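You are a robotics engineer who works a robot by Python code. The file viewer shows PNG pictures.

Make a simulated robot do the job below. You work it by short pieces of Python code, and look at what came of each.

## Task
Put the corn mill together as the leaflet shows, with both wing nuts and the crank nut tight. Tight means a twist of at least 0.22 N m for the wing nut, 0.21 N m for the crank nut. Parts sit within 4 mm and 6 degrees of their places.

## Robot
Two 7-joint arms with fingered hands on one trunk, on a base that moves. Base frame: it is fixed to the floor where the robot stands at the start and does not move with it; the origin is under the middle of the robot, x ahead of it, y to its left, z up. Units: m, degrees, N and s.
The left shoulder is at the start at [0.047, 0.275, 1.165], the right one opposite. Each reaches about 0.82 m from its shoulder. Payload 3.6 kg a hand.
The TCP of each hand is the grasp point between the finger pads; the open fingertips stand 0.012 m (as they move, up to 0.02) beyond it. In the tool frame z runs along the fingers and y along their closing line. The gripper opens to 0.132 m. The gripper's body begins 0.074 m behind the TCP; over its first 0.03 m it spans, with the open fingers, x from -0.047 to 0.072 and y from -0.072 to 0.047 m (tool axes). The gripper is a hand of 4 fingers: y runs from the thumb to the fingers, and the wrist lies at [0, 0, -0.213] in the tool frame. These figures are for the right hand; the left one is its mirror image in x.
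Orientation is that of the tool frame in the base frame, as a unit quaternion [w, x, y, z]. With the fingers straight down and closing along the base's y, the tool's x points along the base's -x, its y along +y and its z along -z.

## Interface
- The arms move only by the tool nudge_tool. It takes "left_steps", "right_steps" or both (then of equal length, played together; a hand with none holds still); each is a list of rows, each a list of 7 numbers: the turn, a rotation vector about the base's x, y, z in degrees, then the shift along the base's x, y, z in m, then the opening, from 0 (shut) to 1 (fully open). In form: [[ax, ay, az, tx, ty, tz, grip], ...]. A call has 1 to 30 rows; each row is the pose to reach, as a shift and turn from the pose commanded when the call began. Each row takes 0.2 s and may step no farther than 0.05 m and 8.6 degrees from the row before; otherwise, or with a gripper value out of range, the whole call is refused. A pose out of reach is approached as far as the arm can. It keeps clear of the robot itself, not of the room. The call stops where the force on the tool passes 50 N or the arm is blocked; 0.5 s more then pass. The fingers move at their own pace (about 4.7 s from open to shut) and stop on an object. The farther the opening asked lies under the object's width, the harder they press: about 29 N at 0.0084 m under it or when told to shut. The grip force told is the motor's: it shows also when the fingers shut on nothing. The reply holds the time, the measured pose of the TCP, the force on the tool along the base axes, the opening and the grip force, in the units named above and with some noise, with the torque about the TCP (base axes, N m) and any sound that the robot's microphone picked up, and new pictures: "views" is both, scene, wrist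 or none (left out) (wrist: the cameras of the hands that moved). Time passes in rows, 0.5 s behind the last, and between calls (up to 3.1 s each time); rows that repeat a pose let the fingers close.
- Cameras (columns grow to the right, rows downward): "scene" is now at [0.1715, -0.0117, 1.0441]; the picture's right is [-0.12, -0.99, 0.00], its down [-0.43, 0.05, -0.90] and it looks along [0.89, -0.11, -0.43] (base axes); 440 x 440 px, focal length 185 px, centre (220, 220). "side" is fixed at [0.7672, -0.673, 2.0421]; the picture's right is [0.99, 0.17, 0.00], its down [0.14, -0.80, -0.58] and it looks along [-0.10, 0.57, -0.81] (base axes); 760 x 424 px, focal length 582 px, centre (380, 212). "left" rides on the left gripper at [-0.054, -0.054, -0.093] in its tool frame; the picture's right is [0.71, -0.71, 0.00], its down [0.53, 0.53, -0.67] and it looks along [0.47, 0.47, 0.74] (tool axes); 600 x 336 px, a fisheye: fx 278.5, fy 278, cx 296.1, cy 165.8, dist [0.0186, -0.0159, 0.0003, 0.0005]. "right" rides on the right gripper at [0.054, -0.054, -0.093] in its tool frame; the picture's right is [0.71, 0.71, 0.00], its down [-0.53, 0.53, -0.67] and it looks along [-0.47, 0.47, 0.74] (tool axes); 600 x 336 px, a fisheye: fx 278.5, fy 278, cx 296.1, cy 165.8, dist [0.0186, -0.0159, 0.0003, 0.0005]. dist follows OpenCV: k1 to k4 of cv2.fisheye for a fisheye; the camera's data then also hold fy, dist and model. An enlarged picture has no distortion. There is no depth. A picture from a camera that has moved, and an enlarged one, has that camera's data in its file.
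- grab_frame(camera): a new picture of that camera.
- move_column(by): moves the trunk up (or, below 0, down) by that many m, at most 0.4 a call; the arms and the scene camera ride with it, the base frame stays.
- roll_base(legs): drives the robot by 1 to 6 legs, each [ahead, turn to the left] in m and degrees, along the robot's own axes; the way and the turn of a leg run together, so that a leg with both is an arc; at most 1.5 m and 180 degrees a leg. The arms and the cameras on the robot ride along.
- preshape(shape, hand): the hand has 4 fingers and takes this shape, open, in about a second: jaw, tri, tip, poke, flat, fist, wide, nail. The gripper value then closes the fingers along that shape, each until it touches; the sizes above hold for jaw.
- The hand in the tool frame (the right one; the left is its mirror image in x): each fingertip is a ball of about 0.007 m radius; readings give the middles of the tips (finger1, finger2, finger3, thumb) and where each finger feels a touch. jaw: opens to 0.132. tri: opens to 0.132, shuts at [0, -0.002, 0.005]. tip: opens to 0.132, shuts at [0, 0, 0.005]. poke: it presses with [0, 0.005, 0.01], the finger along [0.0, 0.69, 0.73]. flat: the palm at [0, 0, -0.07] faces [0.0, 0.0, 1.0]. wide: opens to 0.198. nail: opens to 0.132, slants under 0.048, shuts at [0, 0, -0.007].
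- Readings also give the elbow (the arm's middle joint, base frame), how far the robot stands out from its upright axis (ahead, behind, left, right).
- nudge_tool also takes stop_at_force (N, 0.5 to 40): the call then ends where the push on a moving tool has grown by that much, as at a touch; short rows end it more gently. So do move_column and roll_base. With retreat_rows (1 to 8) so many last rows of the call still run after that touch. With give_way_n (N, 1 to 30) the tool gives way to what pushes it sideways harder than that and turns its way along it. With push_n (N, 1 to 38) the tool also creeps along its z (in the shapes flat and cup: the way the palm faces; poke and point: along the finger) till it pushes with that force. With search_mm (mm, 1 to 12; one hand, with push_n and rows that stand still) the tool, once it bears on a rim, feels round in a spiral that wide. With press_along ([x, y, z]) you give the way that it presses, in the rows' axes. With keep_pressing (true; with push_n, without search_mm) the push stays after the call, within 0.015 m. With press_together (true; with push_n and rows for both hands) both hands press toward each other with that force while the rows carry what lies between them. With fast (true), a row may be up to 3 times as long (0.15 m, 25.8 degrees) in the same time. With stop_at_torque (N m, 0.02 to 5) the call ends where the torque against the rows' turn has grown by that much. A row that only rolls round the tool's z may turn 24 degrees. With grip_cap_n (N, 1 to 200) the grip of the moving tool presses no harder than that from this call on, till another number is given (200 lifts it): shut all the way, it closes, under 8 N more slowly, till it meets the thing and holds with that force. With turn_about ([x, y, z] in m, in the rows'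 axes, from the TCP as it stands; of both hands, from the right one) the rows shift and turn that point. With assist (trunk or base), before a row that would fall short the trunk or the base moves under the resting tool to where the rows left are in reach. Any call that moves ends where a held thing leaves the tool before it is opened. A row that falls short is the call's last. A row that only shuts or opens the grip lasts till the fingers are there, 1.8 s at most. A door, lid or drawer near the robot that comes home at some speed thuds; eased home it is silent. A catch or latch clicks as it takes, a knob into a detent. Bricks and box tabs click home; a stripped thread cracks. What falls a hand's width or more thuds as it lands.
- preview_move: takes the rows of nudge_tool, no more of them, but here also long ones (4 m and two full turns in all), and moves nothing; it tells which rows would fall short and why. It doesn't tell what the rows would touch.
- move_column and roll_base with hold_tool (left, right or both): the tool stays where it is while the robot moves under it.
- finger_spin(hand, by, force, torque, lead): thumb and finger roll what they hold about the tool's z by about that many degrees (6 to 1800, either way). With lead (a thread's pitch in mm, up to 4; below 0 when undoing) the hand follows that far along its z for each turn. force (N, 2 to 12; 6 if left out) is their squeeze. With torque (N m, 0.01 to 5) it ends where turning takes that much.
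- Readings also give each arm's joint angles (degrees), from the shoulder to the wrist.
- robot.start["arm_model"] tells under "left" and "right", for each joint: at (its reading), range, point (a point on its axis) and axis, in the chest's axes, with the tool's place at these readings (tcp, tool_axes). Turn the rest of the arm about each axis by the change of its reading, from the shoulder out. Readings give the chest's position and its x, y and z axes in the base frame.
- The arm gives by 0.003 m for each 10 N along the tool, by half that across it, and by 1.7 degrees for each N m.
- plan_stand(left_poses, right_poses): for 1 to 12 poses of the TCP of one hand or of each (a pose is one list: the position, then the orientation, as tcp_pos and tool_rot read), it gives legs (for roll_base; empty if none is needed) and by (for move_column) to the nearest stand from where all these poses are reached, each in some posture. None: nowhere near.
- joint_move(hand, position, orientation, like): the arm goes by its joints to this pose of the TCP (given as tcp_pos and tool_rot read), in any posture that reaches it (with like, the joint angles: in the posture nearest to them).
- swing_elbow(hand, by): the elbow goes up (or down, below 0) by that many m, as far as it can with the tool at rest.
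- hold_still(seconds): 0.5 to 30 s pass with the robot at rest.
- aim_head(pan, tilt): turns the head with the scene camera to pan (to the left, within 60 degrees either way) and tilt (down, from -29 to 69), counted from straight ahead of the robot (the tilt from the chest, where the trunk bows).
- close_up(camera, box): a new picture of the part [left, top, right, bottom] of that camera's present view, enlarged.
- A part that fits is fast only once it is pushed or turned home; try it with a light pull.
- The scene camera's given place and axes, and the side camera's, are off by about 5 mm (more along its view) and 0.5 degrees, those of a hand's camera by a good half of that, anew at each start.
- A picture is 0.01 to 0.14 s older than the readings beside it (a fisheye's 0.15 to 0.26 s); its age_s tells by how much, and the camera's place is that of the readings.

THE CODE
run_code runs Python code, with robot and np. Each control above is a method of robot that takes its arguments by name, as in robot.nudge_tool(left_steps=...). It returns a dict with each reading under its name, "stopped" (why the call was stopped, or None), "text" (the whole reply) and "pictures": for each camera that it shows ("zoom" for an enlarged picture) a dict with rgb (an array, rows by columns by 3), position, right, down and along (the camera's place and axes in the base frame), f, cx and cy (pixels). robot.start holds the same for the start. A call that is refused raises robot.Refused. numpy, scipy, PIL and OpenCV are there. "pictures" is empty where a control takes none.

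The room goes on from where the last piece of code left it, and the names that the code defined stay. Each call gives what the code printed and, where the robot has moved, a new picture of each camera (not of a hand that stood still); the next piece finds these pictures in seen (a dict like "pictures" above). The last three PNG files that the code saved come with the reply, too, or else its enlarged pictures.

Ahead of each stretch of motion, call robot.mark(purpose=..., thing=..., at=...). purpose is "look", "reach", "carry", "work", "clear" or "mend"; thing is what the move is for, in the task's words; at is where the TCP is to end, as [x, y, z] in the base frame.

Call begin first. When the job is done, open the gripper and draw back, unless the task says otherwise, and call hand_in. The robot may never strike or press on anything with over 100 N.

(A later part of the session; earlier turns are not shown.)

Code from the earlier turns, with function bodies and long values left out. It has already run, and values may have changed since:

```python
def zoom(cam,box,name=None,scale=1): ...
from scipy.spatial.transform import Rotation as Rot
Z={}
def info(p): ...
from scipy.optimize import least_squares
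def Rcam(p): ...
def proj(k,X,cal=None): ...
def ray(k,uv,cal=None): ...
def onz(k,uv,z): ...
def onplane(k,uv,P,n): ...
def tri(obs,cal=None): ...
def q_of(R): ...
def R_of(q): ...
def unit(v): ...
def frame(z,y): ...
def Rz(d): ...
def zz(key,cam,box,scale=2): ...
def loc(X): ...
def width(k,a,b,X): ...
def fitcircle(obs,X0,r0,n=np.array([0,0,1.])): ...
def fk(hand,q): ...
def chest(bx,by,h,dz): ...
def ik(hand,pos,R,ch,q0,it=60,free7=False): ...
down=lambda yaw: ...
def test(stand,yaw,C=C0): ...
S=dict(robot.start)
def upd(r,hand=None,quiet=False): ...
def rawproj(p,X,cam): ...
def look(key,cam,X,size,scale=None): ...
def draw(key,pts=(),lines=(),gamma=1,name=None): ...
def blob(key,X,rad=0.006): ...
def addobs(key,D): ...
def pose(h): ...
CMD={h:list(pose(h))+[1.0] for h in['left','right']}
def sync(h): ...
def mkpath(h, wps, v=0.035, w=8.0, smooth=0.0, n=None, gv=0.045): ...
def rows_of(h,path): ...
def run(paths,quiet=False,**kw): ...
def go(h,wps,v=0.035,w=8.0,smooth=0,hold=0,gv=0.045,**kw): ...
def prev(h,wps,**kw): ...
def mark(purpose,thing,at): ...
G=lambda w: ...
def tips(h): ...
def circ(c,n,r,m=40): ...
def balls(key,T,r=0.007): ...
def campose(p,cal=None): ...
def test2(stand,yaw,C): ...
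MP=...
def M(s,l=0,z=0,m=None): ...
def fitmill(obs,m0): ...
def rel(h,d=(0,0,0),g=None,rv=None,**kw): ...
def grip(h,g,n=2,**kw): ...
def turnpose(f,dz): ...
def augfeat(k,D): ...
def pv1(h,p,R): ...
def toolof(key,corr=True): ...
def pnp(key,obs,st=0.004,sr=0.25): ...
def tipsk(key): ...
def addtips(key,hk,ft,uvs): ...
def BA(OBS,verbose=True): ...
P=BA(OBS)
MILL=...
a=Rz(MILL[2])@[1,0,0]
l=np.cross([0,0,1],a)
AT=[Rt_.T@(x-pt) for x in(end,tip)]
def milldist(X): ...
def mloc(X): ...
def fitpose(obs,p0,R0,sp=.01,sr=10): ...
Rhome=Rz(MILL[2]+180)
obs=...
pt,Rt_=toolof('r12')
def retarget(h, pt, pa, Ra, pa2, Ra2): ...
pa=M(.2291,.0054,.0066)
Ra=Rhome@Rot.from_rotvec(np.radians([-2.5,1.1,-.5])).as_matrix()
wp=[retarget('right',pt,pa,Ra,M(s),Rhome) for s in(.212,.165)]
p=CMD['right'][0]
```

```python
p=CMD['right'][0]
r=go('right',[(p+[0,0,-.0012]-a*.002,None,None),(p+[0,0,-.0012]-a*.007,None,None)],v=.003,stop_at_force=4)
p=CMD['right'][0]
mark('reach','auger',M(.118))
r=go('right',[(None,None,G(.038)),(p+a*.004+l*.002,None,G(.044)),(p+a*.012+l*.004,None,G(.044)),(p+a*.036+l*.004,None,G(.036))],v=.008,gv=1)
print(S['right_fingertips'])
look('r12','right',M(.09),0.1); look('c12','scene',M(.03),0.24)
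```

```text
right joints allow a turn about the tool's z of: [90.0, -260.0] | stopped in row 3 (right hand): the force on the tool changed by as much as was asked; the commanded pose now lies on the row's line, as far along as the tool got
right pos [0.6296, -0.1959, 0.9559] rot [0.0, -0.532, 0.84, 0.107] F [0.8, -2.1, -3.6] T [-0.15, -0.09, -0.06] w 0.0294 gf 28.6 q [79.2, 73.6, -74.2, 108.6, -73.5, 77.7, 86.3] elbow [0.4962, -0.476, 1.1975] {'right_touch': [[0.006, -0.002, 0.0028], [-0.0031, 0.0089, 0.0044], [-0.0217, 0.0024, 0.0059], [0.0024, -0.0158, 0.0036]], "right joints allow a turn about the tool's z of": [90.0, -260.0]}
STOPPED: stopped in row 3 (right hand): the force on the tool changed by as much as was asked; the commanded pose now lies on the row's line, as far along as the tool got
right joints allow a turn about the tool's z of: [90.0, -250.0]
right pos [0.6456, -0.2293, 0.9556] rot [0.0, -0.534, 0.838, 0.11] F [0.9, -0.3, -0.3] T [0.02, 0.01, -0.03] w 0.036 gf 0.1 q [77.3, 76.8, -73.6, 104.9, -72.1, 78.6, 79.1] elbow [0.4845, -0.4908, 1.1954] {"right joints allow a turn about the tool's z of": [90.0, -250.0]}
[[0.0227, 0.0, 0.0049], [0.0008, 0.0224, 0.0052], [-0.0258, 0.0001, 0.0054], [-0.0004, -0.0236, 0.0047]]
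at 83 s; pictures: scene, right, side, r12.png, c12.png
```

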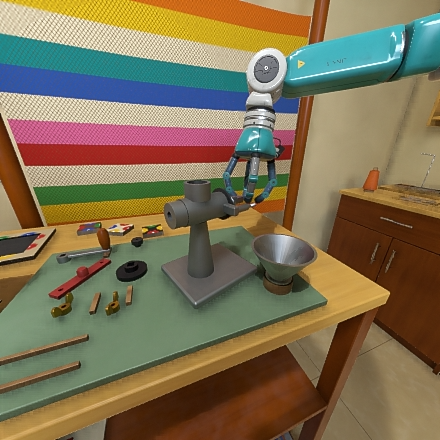

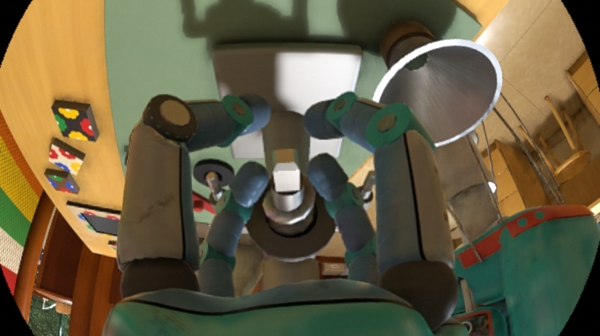

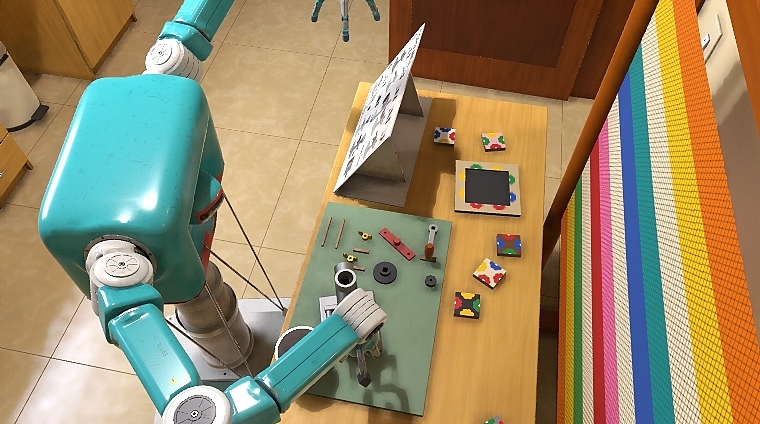

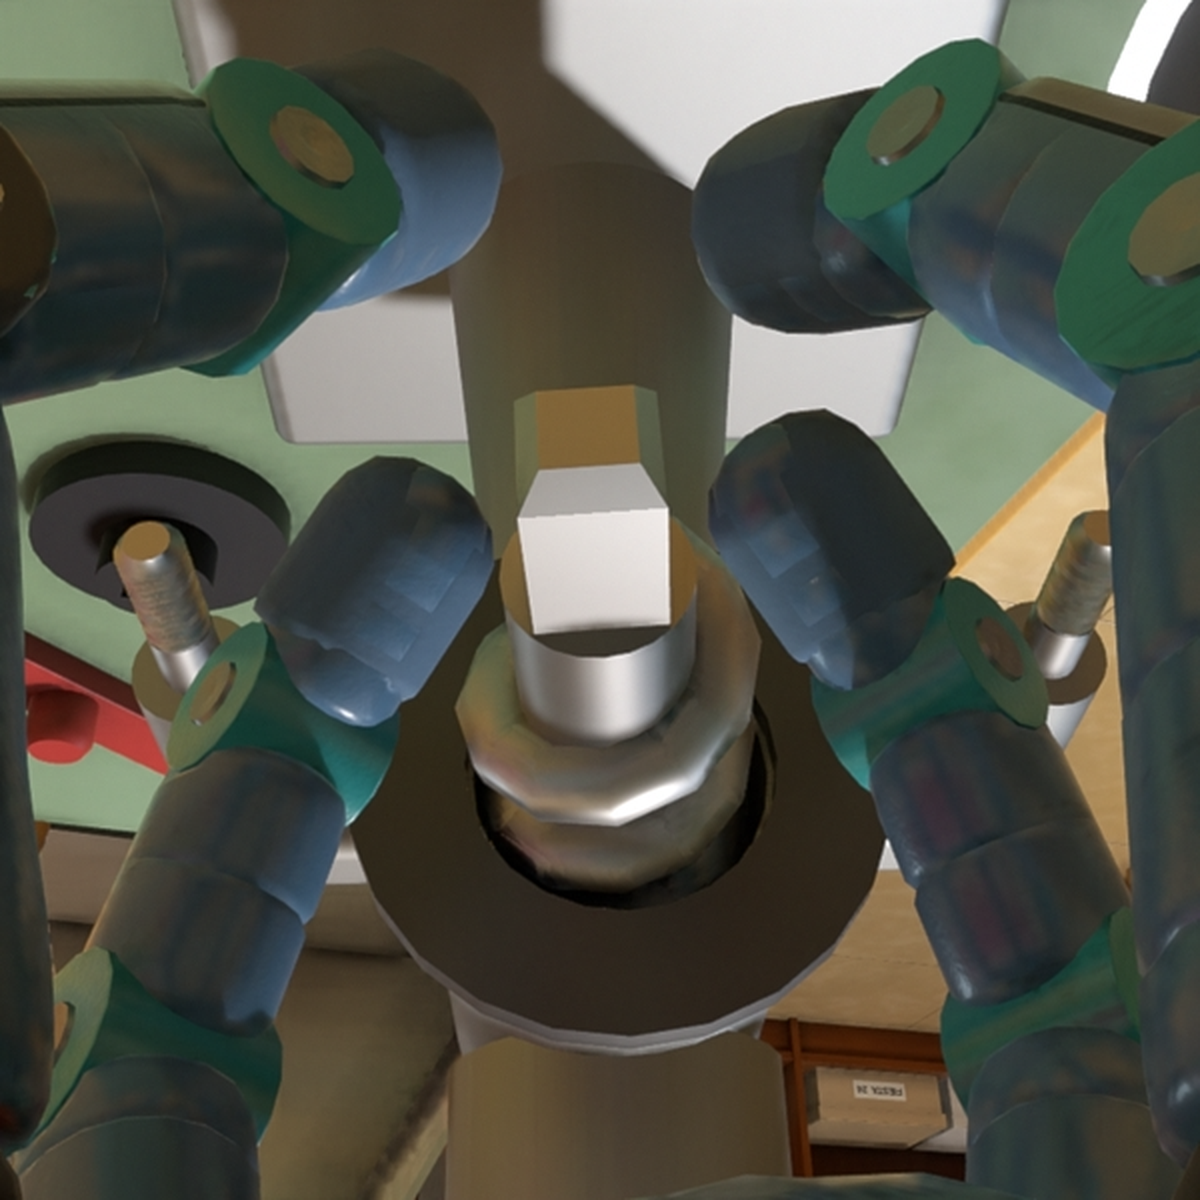

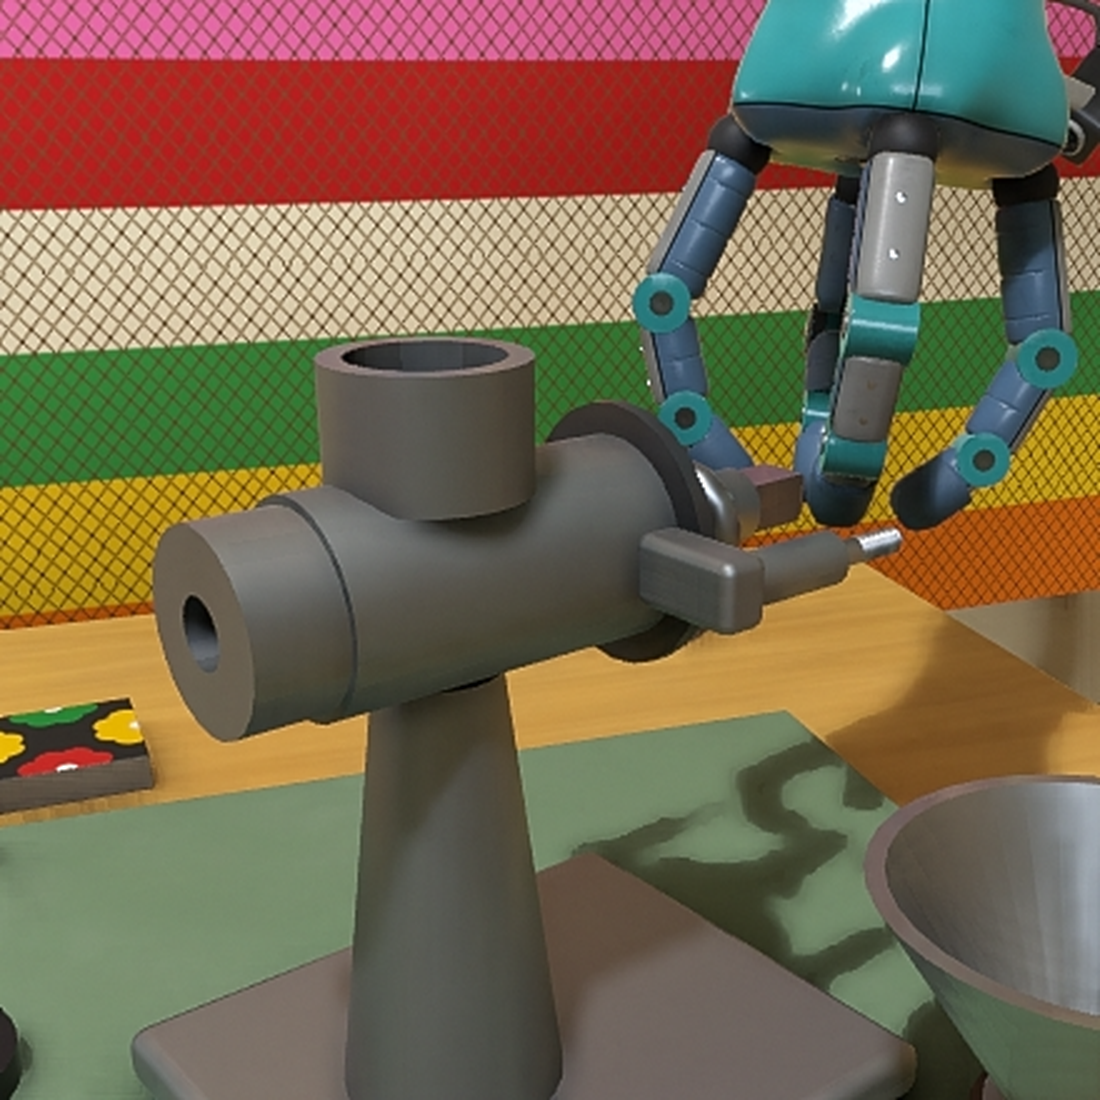

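```python
pnp('r12',[(M(*MP['studL']),(146,540)),(M(*MP['studR']),(1103,528)),(M(*MP['postR']),(1050,656)),(M(.052,0,.017),(625,908)),(M(.052,0,.030),(622,1036)),(P['boss'],(58,742))])
obs=[('r12',(.0035,-.006,.006),(518,518)),('r12',(.0035,.006,.006),(668,507)),('r12',(.0205,-.006,.006),(533,633)),('r12',(.0205,.006,.006),(671,624)),('r12',(0,0,0),(588,427)),('c12',(.0205,.006,.006),(760,488)),('c12',(.0205,.006,-.006),(759,528)),('c12',(.0205,-.006,.006),(736,472))]
pa,Ra=fitpose(obs,M(.11),Rhome,sp=.003,sr=2); pt,Rt_=toolof('r12')
print(mloc(pa),np.degrees(Rot.from_matrix(Rhome.T@Ra).as_rotvec()),'tcp',mloc(pt),'true-read',pt-pose('right')[0])
```

```text
pnp r12 [ 0.4  1.5 -0.8] [ 0.36 -0.37 -0.13] res [-0.1 -0.   0.1  0.2 -0.5 -0.3  0.   0.1  0.7 -0.  -0.1  0.1]
fit res [ 0.  -0.   0.1  0.2  0.1 -0.4 -0.1 -0.2  0.1  0.   0.4 -1.5 -0.1  0.4
 -2.6 -0.2]
[111.    3.7  -0.5] [-0.8936 -0.9558  2.855 ] tcp [120.8   0.7   4.4] true-read [-0.0003  0.0009 -0.0011]
at 83 s; pictures: none, as the robot has not moved
```

```python
def mv(s=0,l_=0,z=0): return Rz(MILL[2])@np.array([s,l_,z])/1000
p=CMD['right'][0]
r=go('right',[(p+mv(-6.5,2.8,0),None,G(.03))],quiet=True)
grip('right',0,2)
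p=CMD['right'][0]
mark('work','auger',M(.077))
r=go('right',[(p+mv(-1,-3.4,0),None,None),(p+mv(-7,-3.4,0),None,None)],v=.003,stop_at_force=4)
look('r12','right',M(.09),0.1); look('c12','scene',M(-.05),0.17); draw('c12',[M(-.052)],[circ(M(-.052),a,.0075),[M(-.07),M(-.04)]])
```

```text
right joints allow a turn about the tool's z of: [90.0, -250.0]
right pos [0.6455, -0.2223, 0.9549] rot [0.0, -0.534, 0.838, 0.11] F [1.1, -1.0, 1.3] T [0.05, 0.01, -0.02] w 0.0046 gf 20.2 q [77.6, 75.6, -73.5, 104.7, -72.3, 78.6, 80.0] elbow [0.4866, -0.4851, 1.1931] {'right_mean force': [0.01, 0.08, 0.23], 'right_touch': [None, [-0.003, 0.0112, 0.0083], [-0.0119, 0.0028, 0.0081], None], "right joints allow a turn about the tool's z of": [90.0, -250.0]}
tips [[0.0052, 0.0002, 0.0053], [-0.0002, 0.013, 0.0049], [-0.0139, 0.0003, 0.0045], [0.0002, -0.0035, 0.003]]
right joints allow a turn about the tool's z of: [90.0, -250.0]
right pos [0.6394, -0.2176, 0.9553] rot [0.002, -0.532, 0.84, 0.109] F [2.9, -0.6, 0.6] T [0.02, -0.01, -0.14] w 0.0039 gf 29.4 q [77.8, 75.6, -73.5, 106.3, -72.6, 78.3, 81.8] elbow [0.4869, -0.4854, 1.1931] {'right_touch': [None, [-0.0031, 0.0112, 0.0075], [-0.0115, 0.0035, 0.0087], None], "right joints allow a turn about the tool's z of": [90.0, -250.0]}
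at 87 s; pictures: scene, right, side, r12.png, c12.png
```

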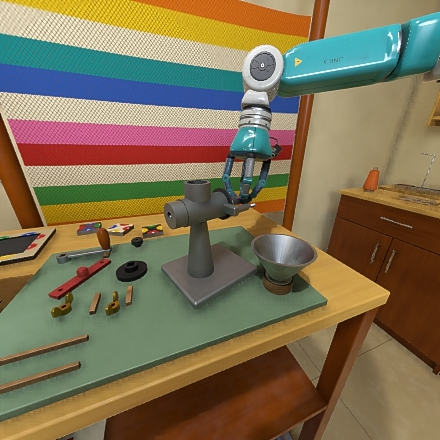

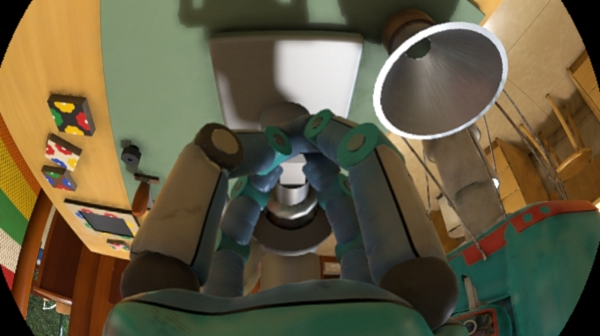

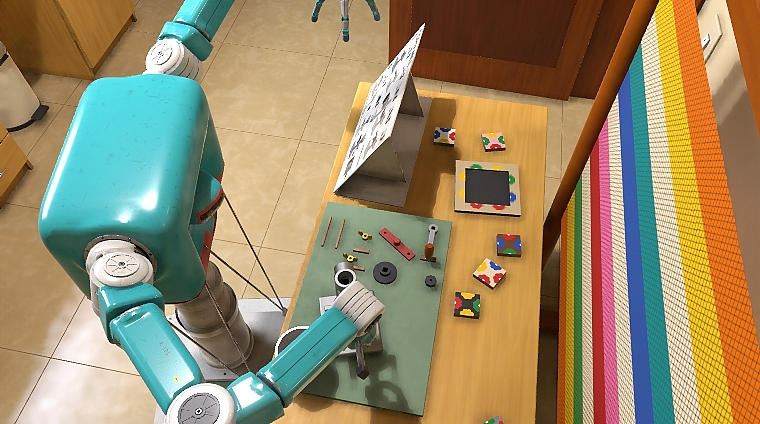

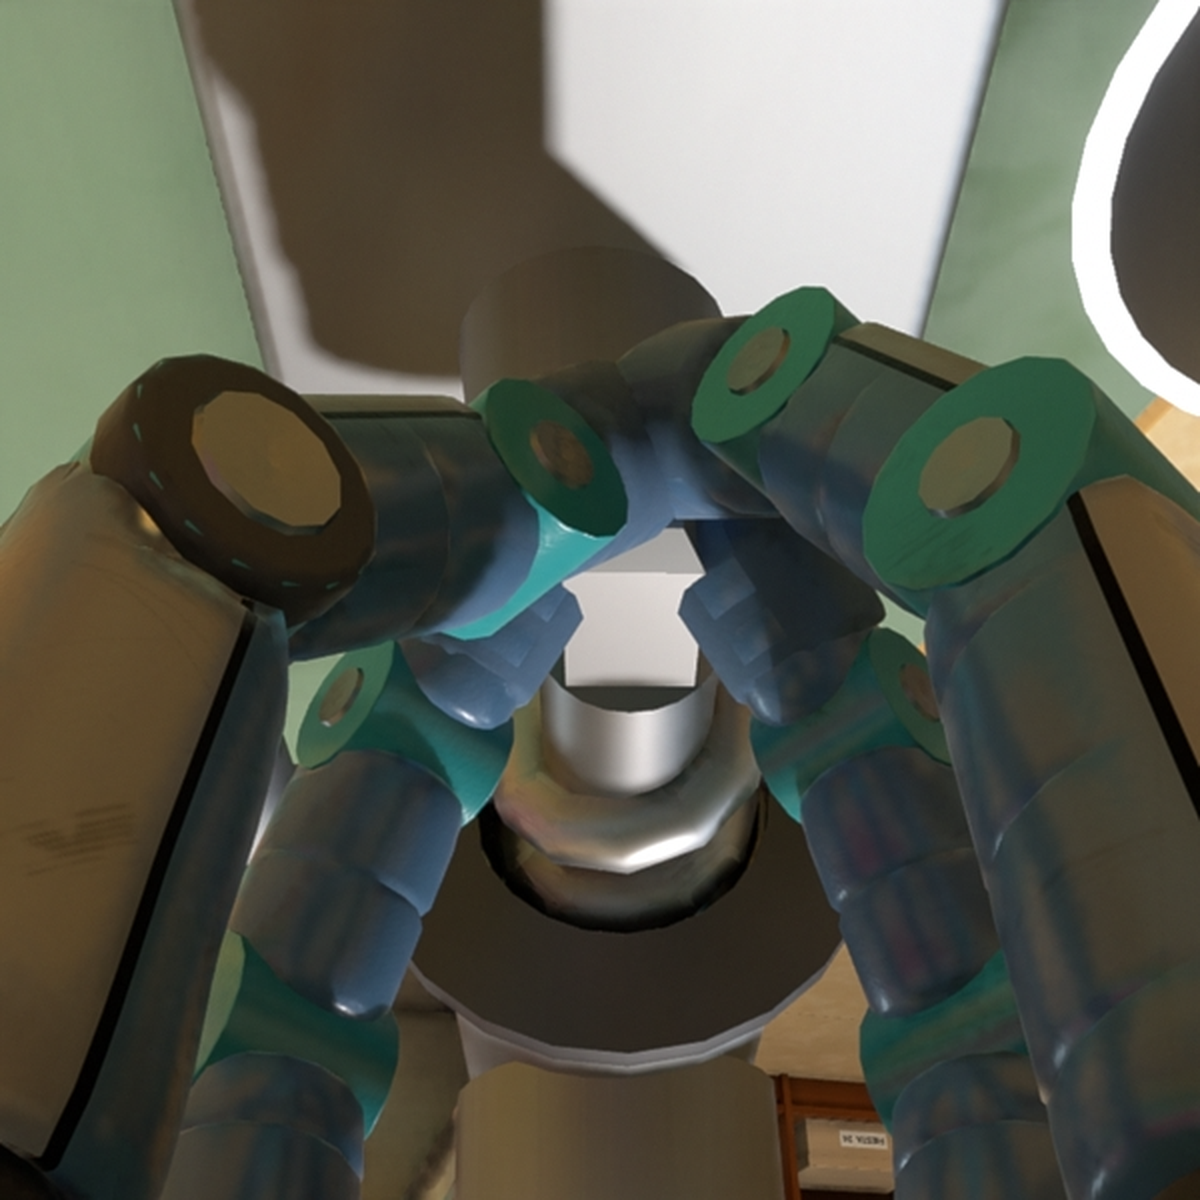

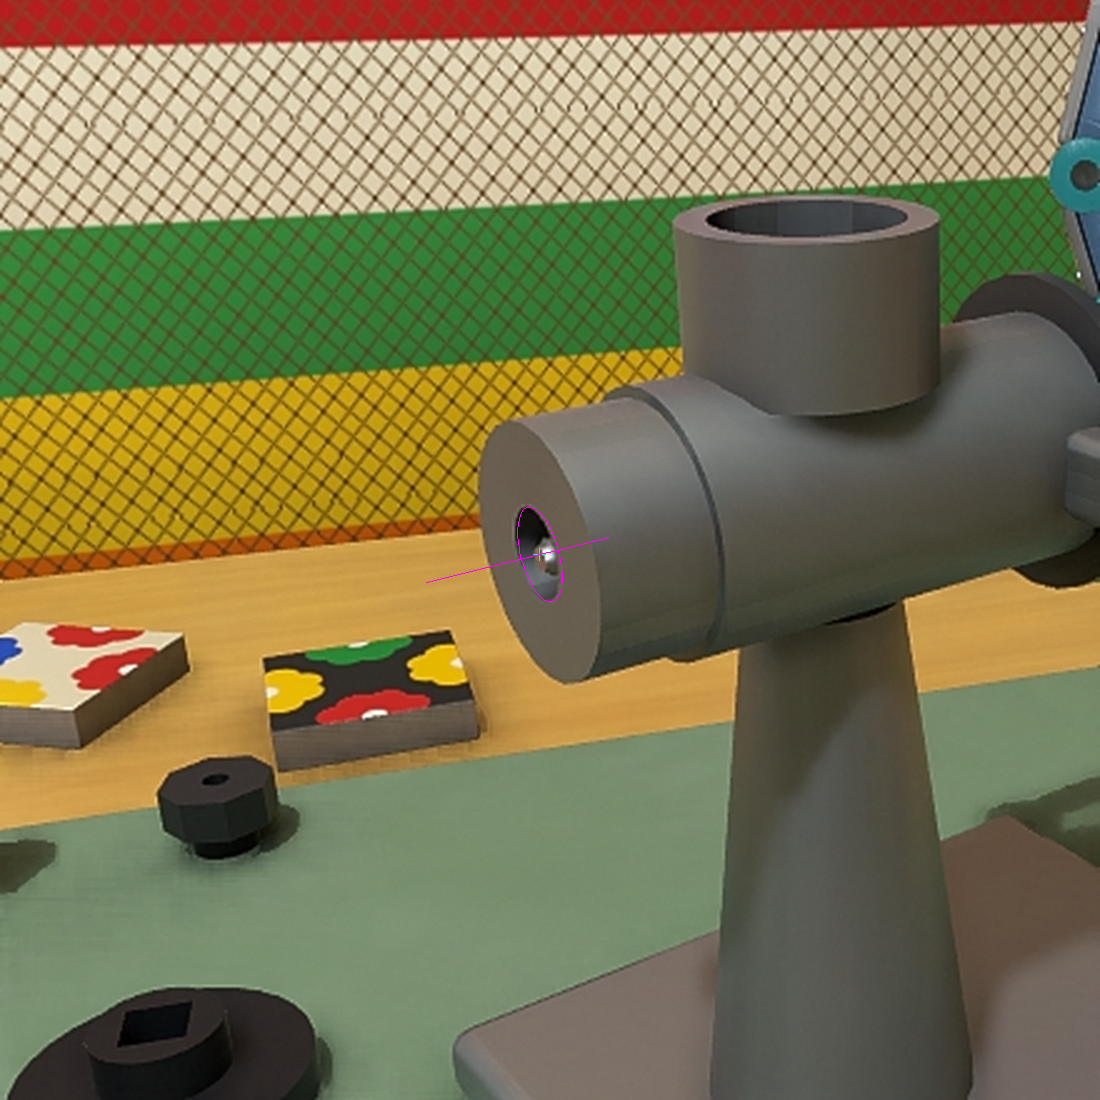

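```python
p=CMD['right'][0]; p_before=pose('right')[0]
r=go('right',[(p+mv(-3,1.2,-.3),None,None),(p+mv(-35,1.2,-.3),None,None)],v=.004,stop_at_force=7)
print('moved',mloc(pose('right')[0])-mloc(p_before))
look('r12','right',M(.07),0.1); look('c12','scene',M(-.01),0.22); draw('c12',[M(-.052),M(-.0825)],[circ(M(-.052),a,.0075),[M(-.09),M(-.04)]])
```

```text
right joints allow a turn about the tool's z of: [90.0, -260.0] | stopped in row 5 (right hand): the force on the tool changed by as much as was asked; the commanded pose now lies on the row's line, as far along as the tool got
right pos [0.6381, -0.2065, 0.9558] rot [0.002, -0.533, 0.839, 0.109] F [1.4, -3.8, 2.3] T [0.04, 0.02, -0.05] w 0.0039 gf 29.1 q [78.1, 74.3, -73.3, 106.6, -73.0, 78.3, 83.4] elbow [0.4917, -0.4805, 1.189] {'right_touch': [None, [-0.0024, 0.0116, 0.0078], [-0.0112, 0.003, 0.0081], None], "right joints allow a turn about the tool's z of": [90.0, -260.0]}
STOPPED: stopped in row 5 (right hand): the force on the tool changed by as much as was asked; the commanded pose now lies on the row's line, as far along as the tool got
moved [-10.9   2.3   0.5]
at 89 s; pictures: scene, right, side, r12.png, c12.png
```

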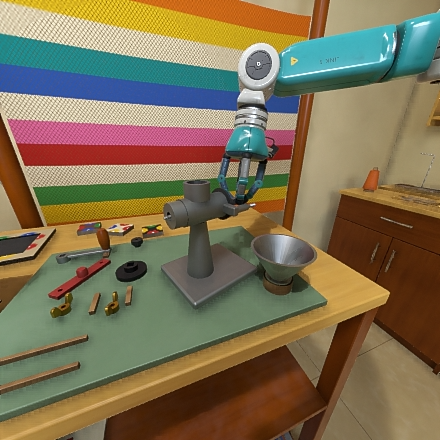

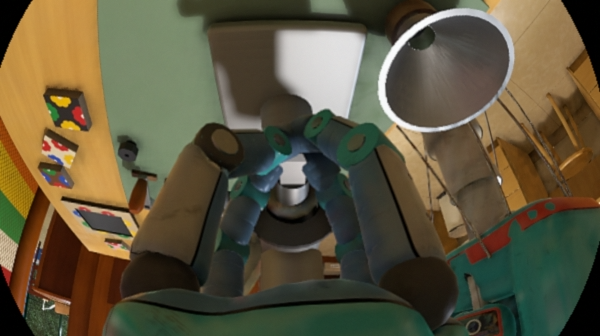

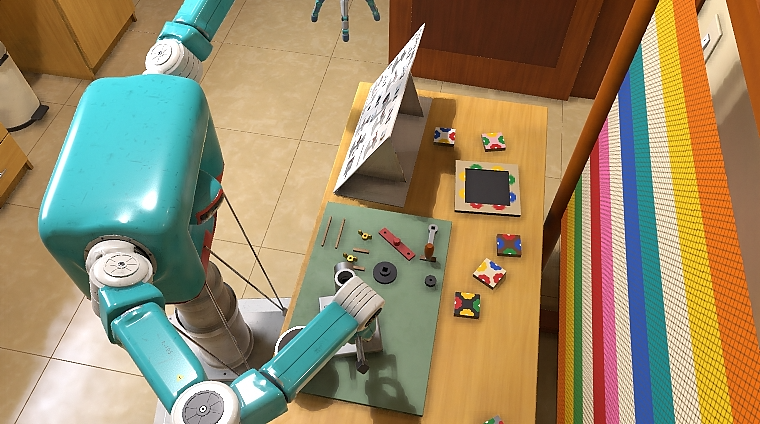

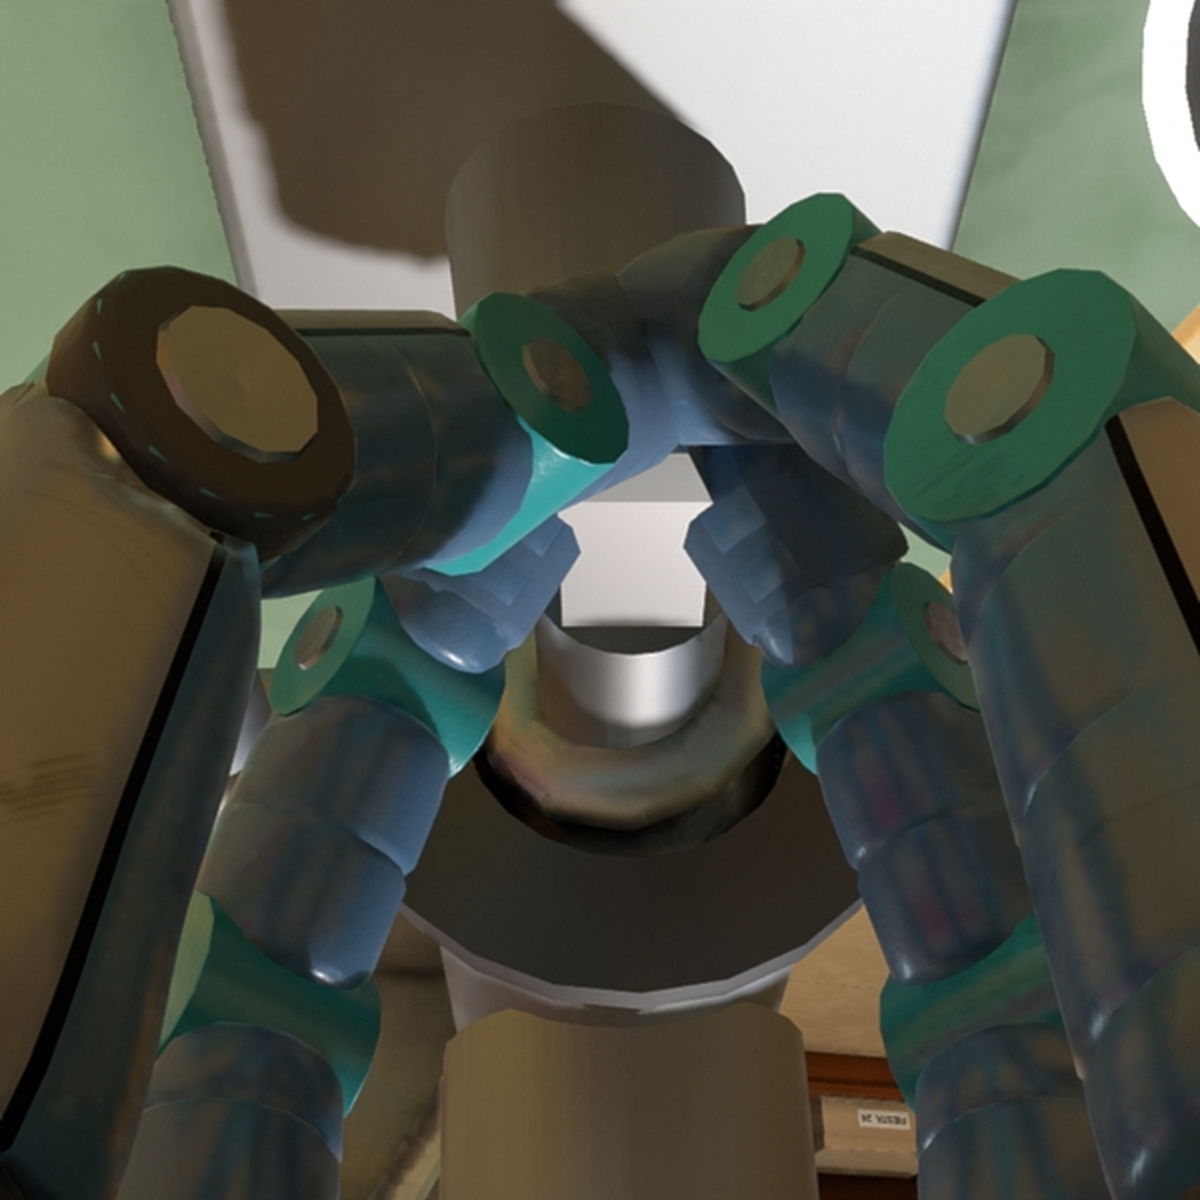

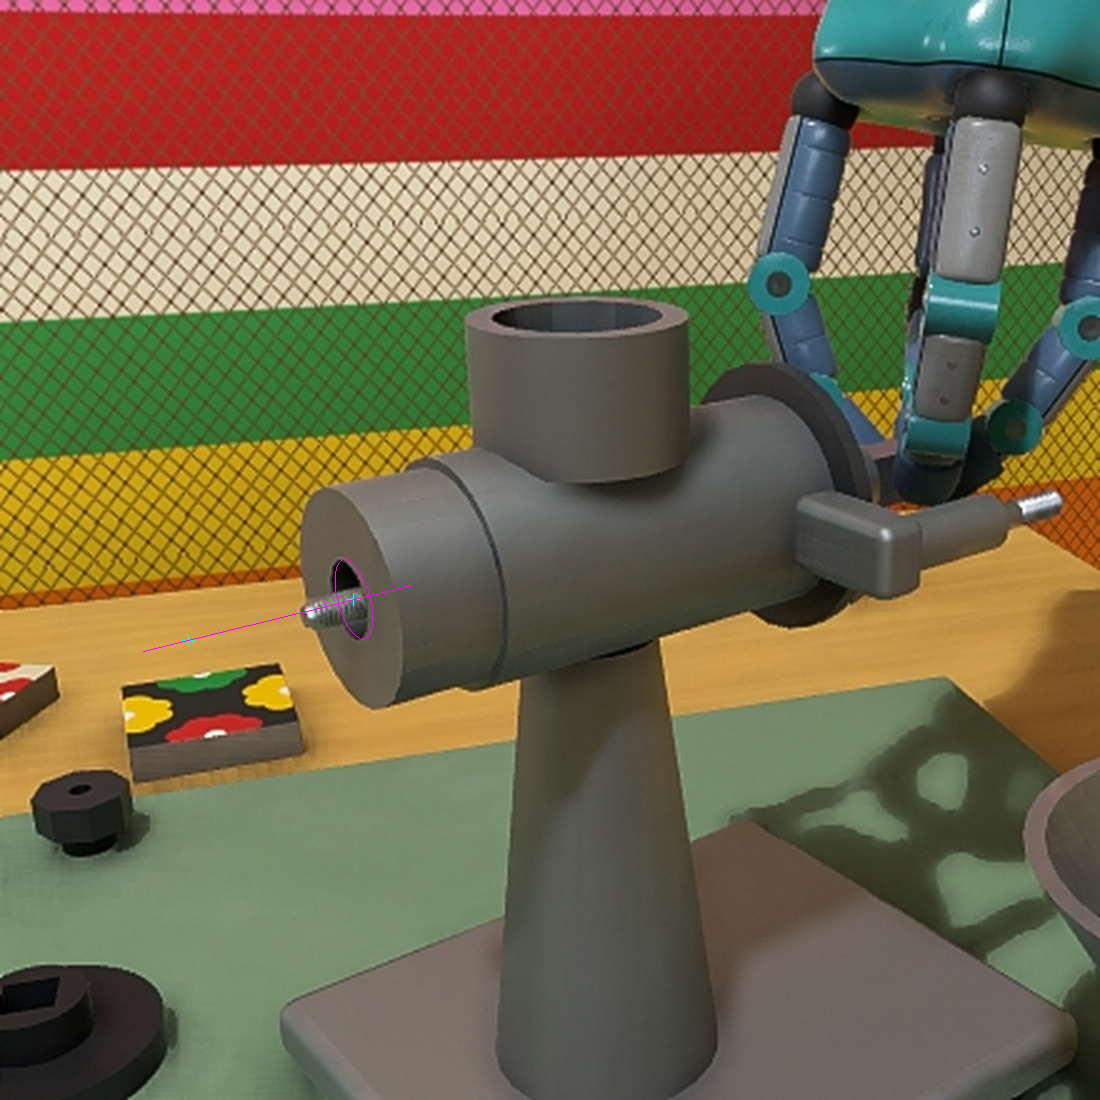

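```python
p=CMD['right'][0]; p_before=pose('right')[0]
r=go('right',[(p+mv(1.2,0,-.9),None,None),(p+mv(-25,0,-.9),None,None)],v=.003,stop_at_force=7)
print('moved',mloc(pose('right')[0])-mloc(p_before))
look('r12','right',M(.07),0.1); look('c12','scene',M(-.01),0.22); draw('c12',[M(-.052),M(-.0825)],[circ(M(-.052),a,.0075),[M(-.09),M(-.04)]])
look('s12','side',M(-.04),0.25); draw('s12',[M(-.052),M(-.0825)],[[M(-.09),M(-.04)]])
```

```text
right joints allow a turn about the tool's z of: [90.0, -250.0] | stopped in row 4 (right hand): the force on the tool changed by as much as was asked; the commanded pose now lies on the row's line, as far along as the tool got
right pos [0.6384, -0.2064, 0.9558] rot [0.001, -0.533, 0.839, 0.11] F [1.0, -3.6, 1.8] T [0.03, 0.05, -0.03] w 0.0039 gf 28.4 q [78.0, 74.3, -73.2, 106.5, -73.0, 78.4, 83.3] elbow [0.4917, -0.4805, 1.189] {'right_touch': [None, [-0.0027, 0.011, 0.0086], [-0.0118, 0.0032, 0.0096], None], "right joints allow a turn about the tool's z of": [90.0, -250.0]}
STOPPED: stopped in row 4 (right hand): the force on the tool changed by as much as was asked; the commanded pose now lies on the row's line, as far along as the tool got
moved [0.  0.3 0. ]
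at 90 s; pictures: scene, side, r12.png, c12.png, s12.png
```

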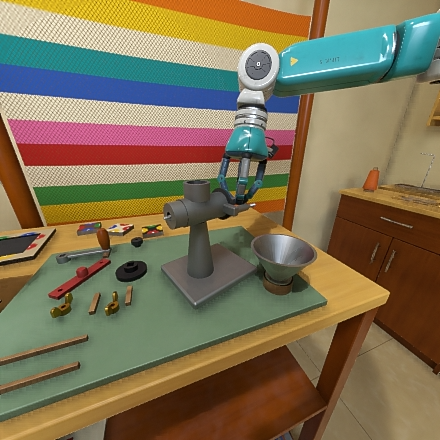

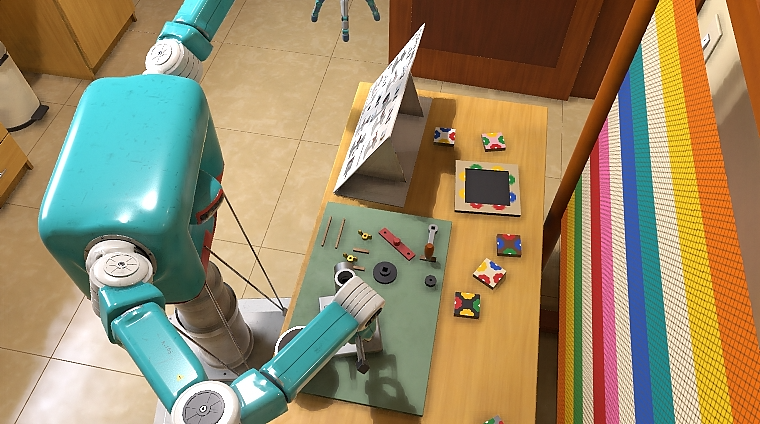

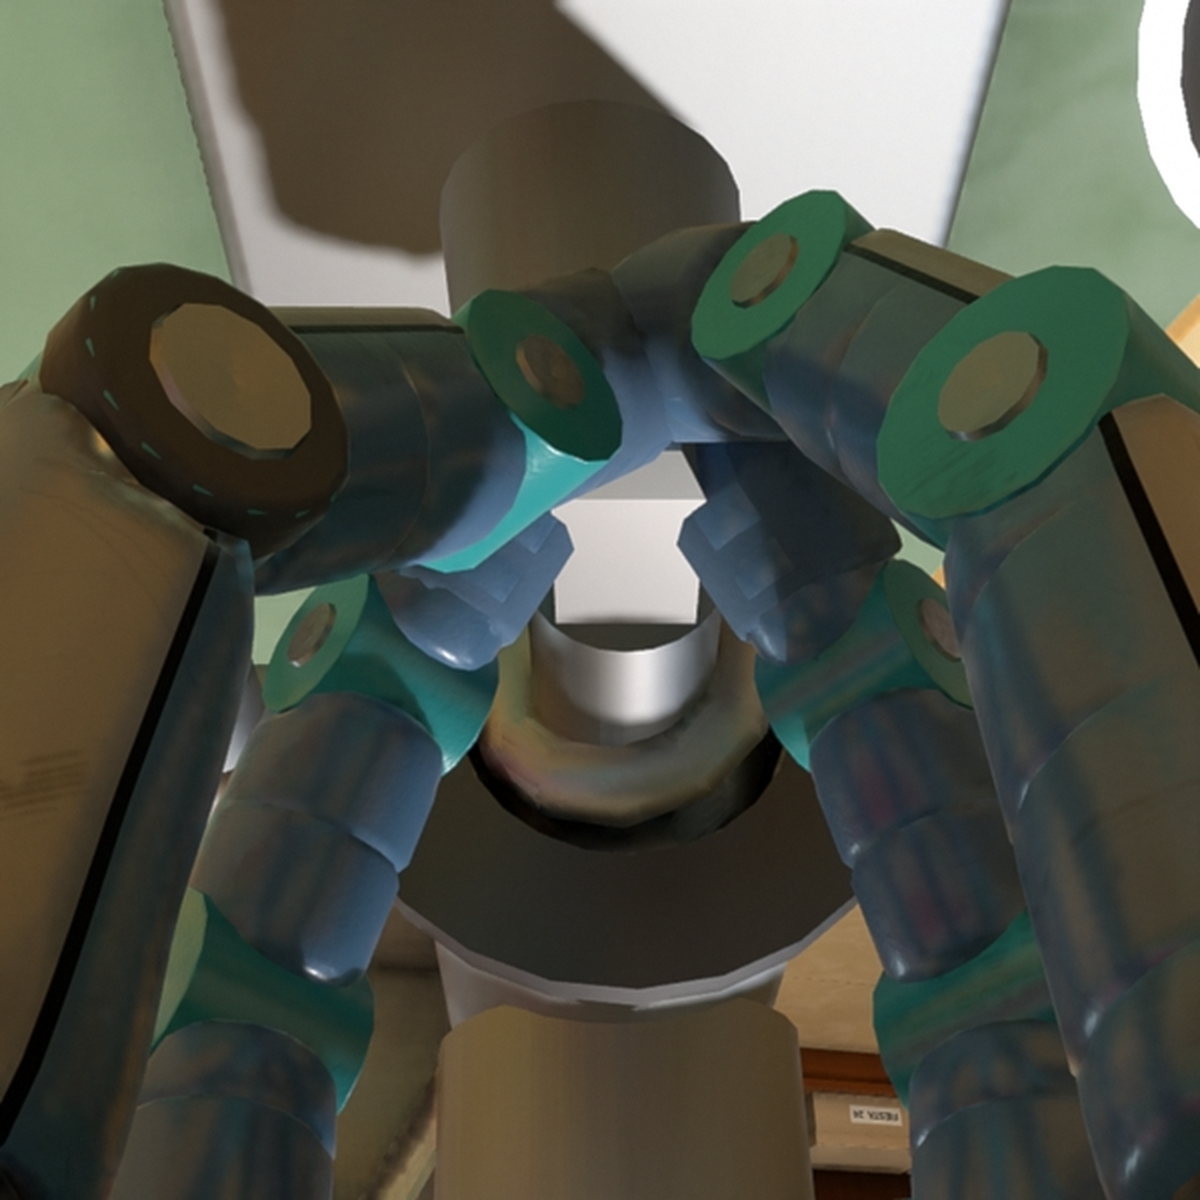

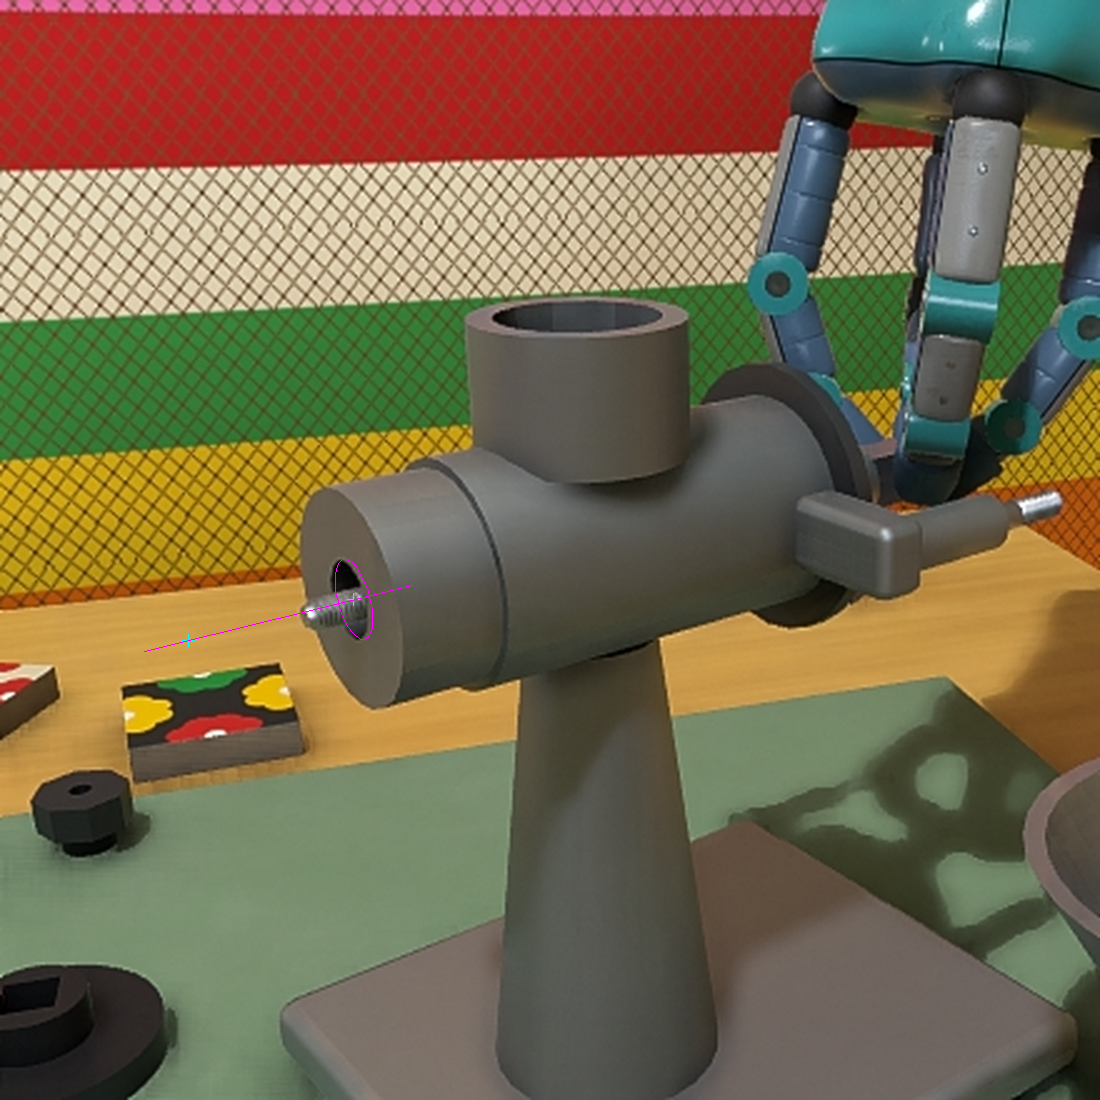

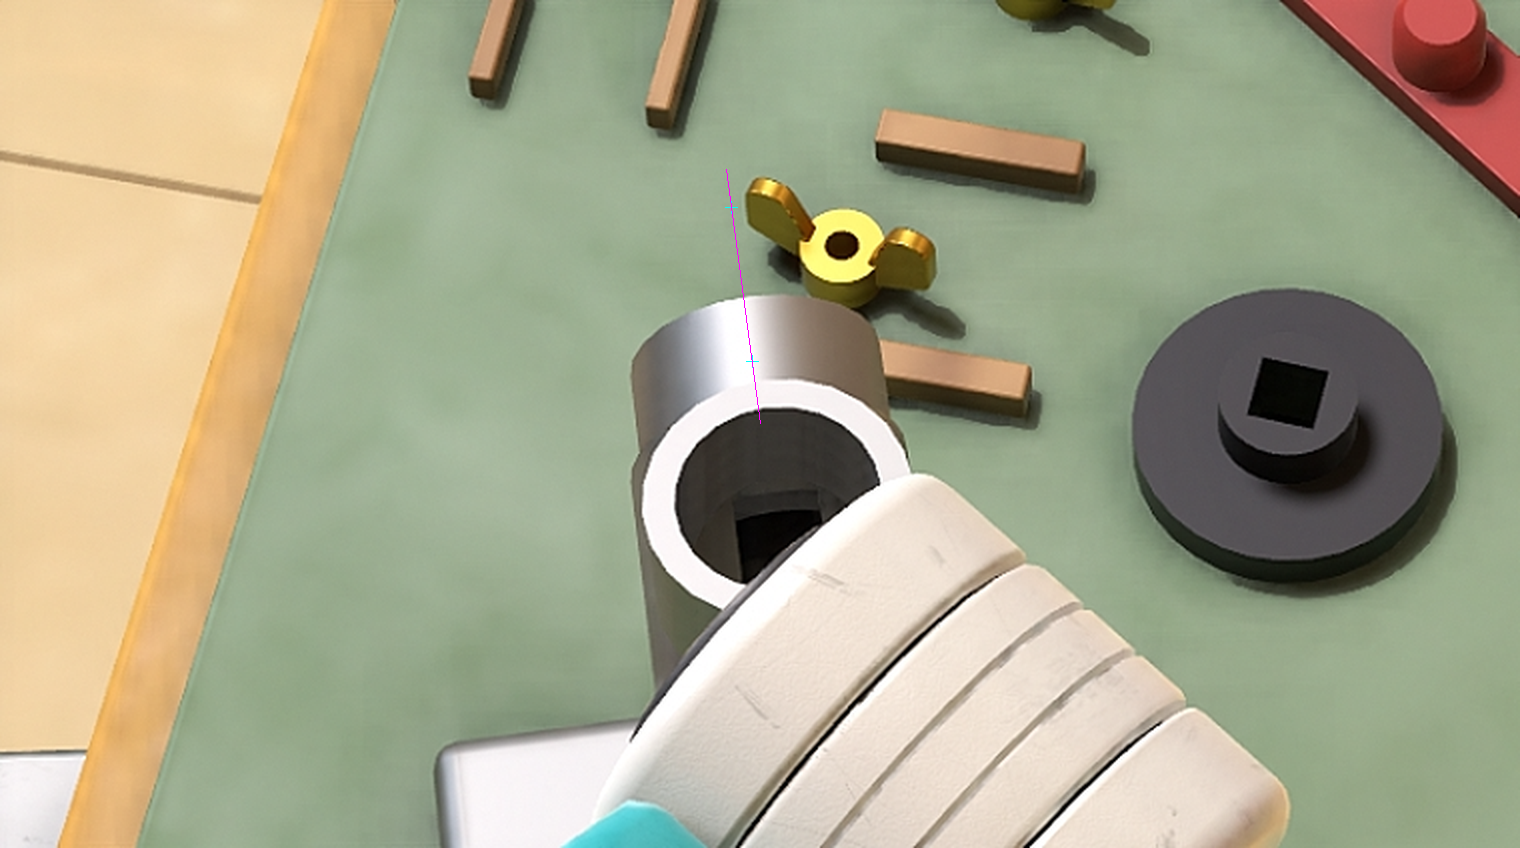

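```python
p_before=pose('right')[0]
r=run({'right':[tuple(CMD['right'])]*3},push_n=7,search_mm=3,press_along=[float(x) for x in -a])
print('moved',mloc(pose('right')[0])-mloc(p_before))
look('r12','right',M(.07),0.1); look('c12','scene',M(-.01),0.22); draw('c12',[M(-.052),M(-.0825)],[circ(M(-.052),a,.0075),[M(-.09),M(-.04)]])
```

```text
right joints allow a turn about the tool's z of: [80.0, -260.0] | the right tool went since the first touch: [-0.0084, 0.0202, 0.0001] | stopped in row 3 (right hand): it sank and bears again, or is held from two sides; the commanded pose is now the measured one
right pos [0.63, -0.1871, 0.9562] rot [0.014, -0.509, 0.851, 0.13] F [-0.1, -2.1, -1.6] T [-0.02, 0.0, 0.06] w 0.0038 gf 29.0 q [77.2, 73.7, -72.1, 108.8, -72.9, 75.4, 88.7] elbow [0.494, -0.4805, 1.19] {'right_mean force': [1.48, -3.33, 0.71], 'right_touch': [None, [-0.003, 0.0113, 0.0077], [-0.0121, 0.0034, 0.0087], None], "right joints allow a turn about the tool's z of": [80.0, -260.0]}
STOPPED: stopped in row 3 (right hand): it sank and bears again, or is held from two sides; the commanded pose is now the measured one
moved [-21.   -2.    0.4]
at 99 s; pictures: scene, right, side, r12.png, c12.png
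```

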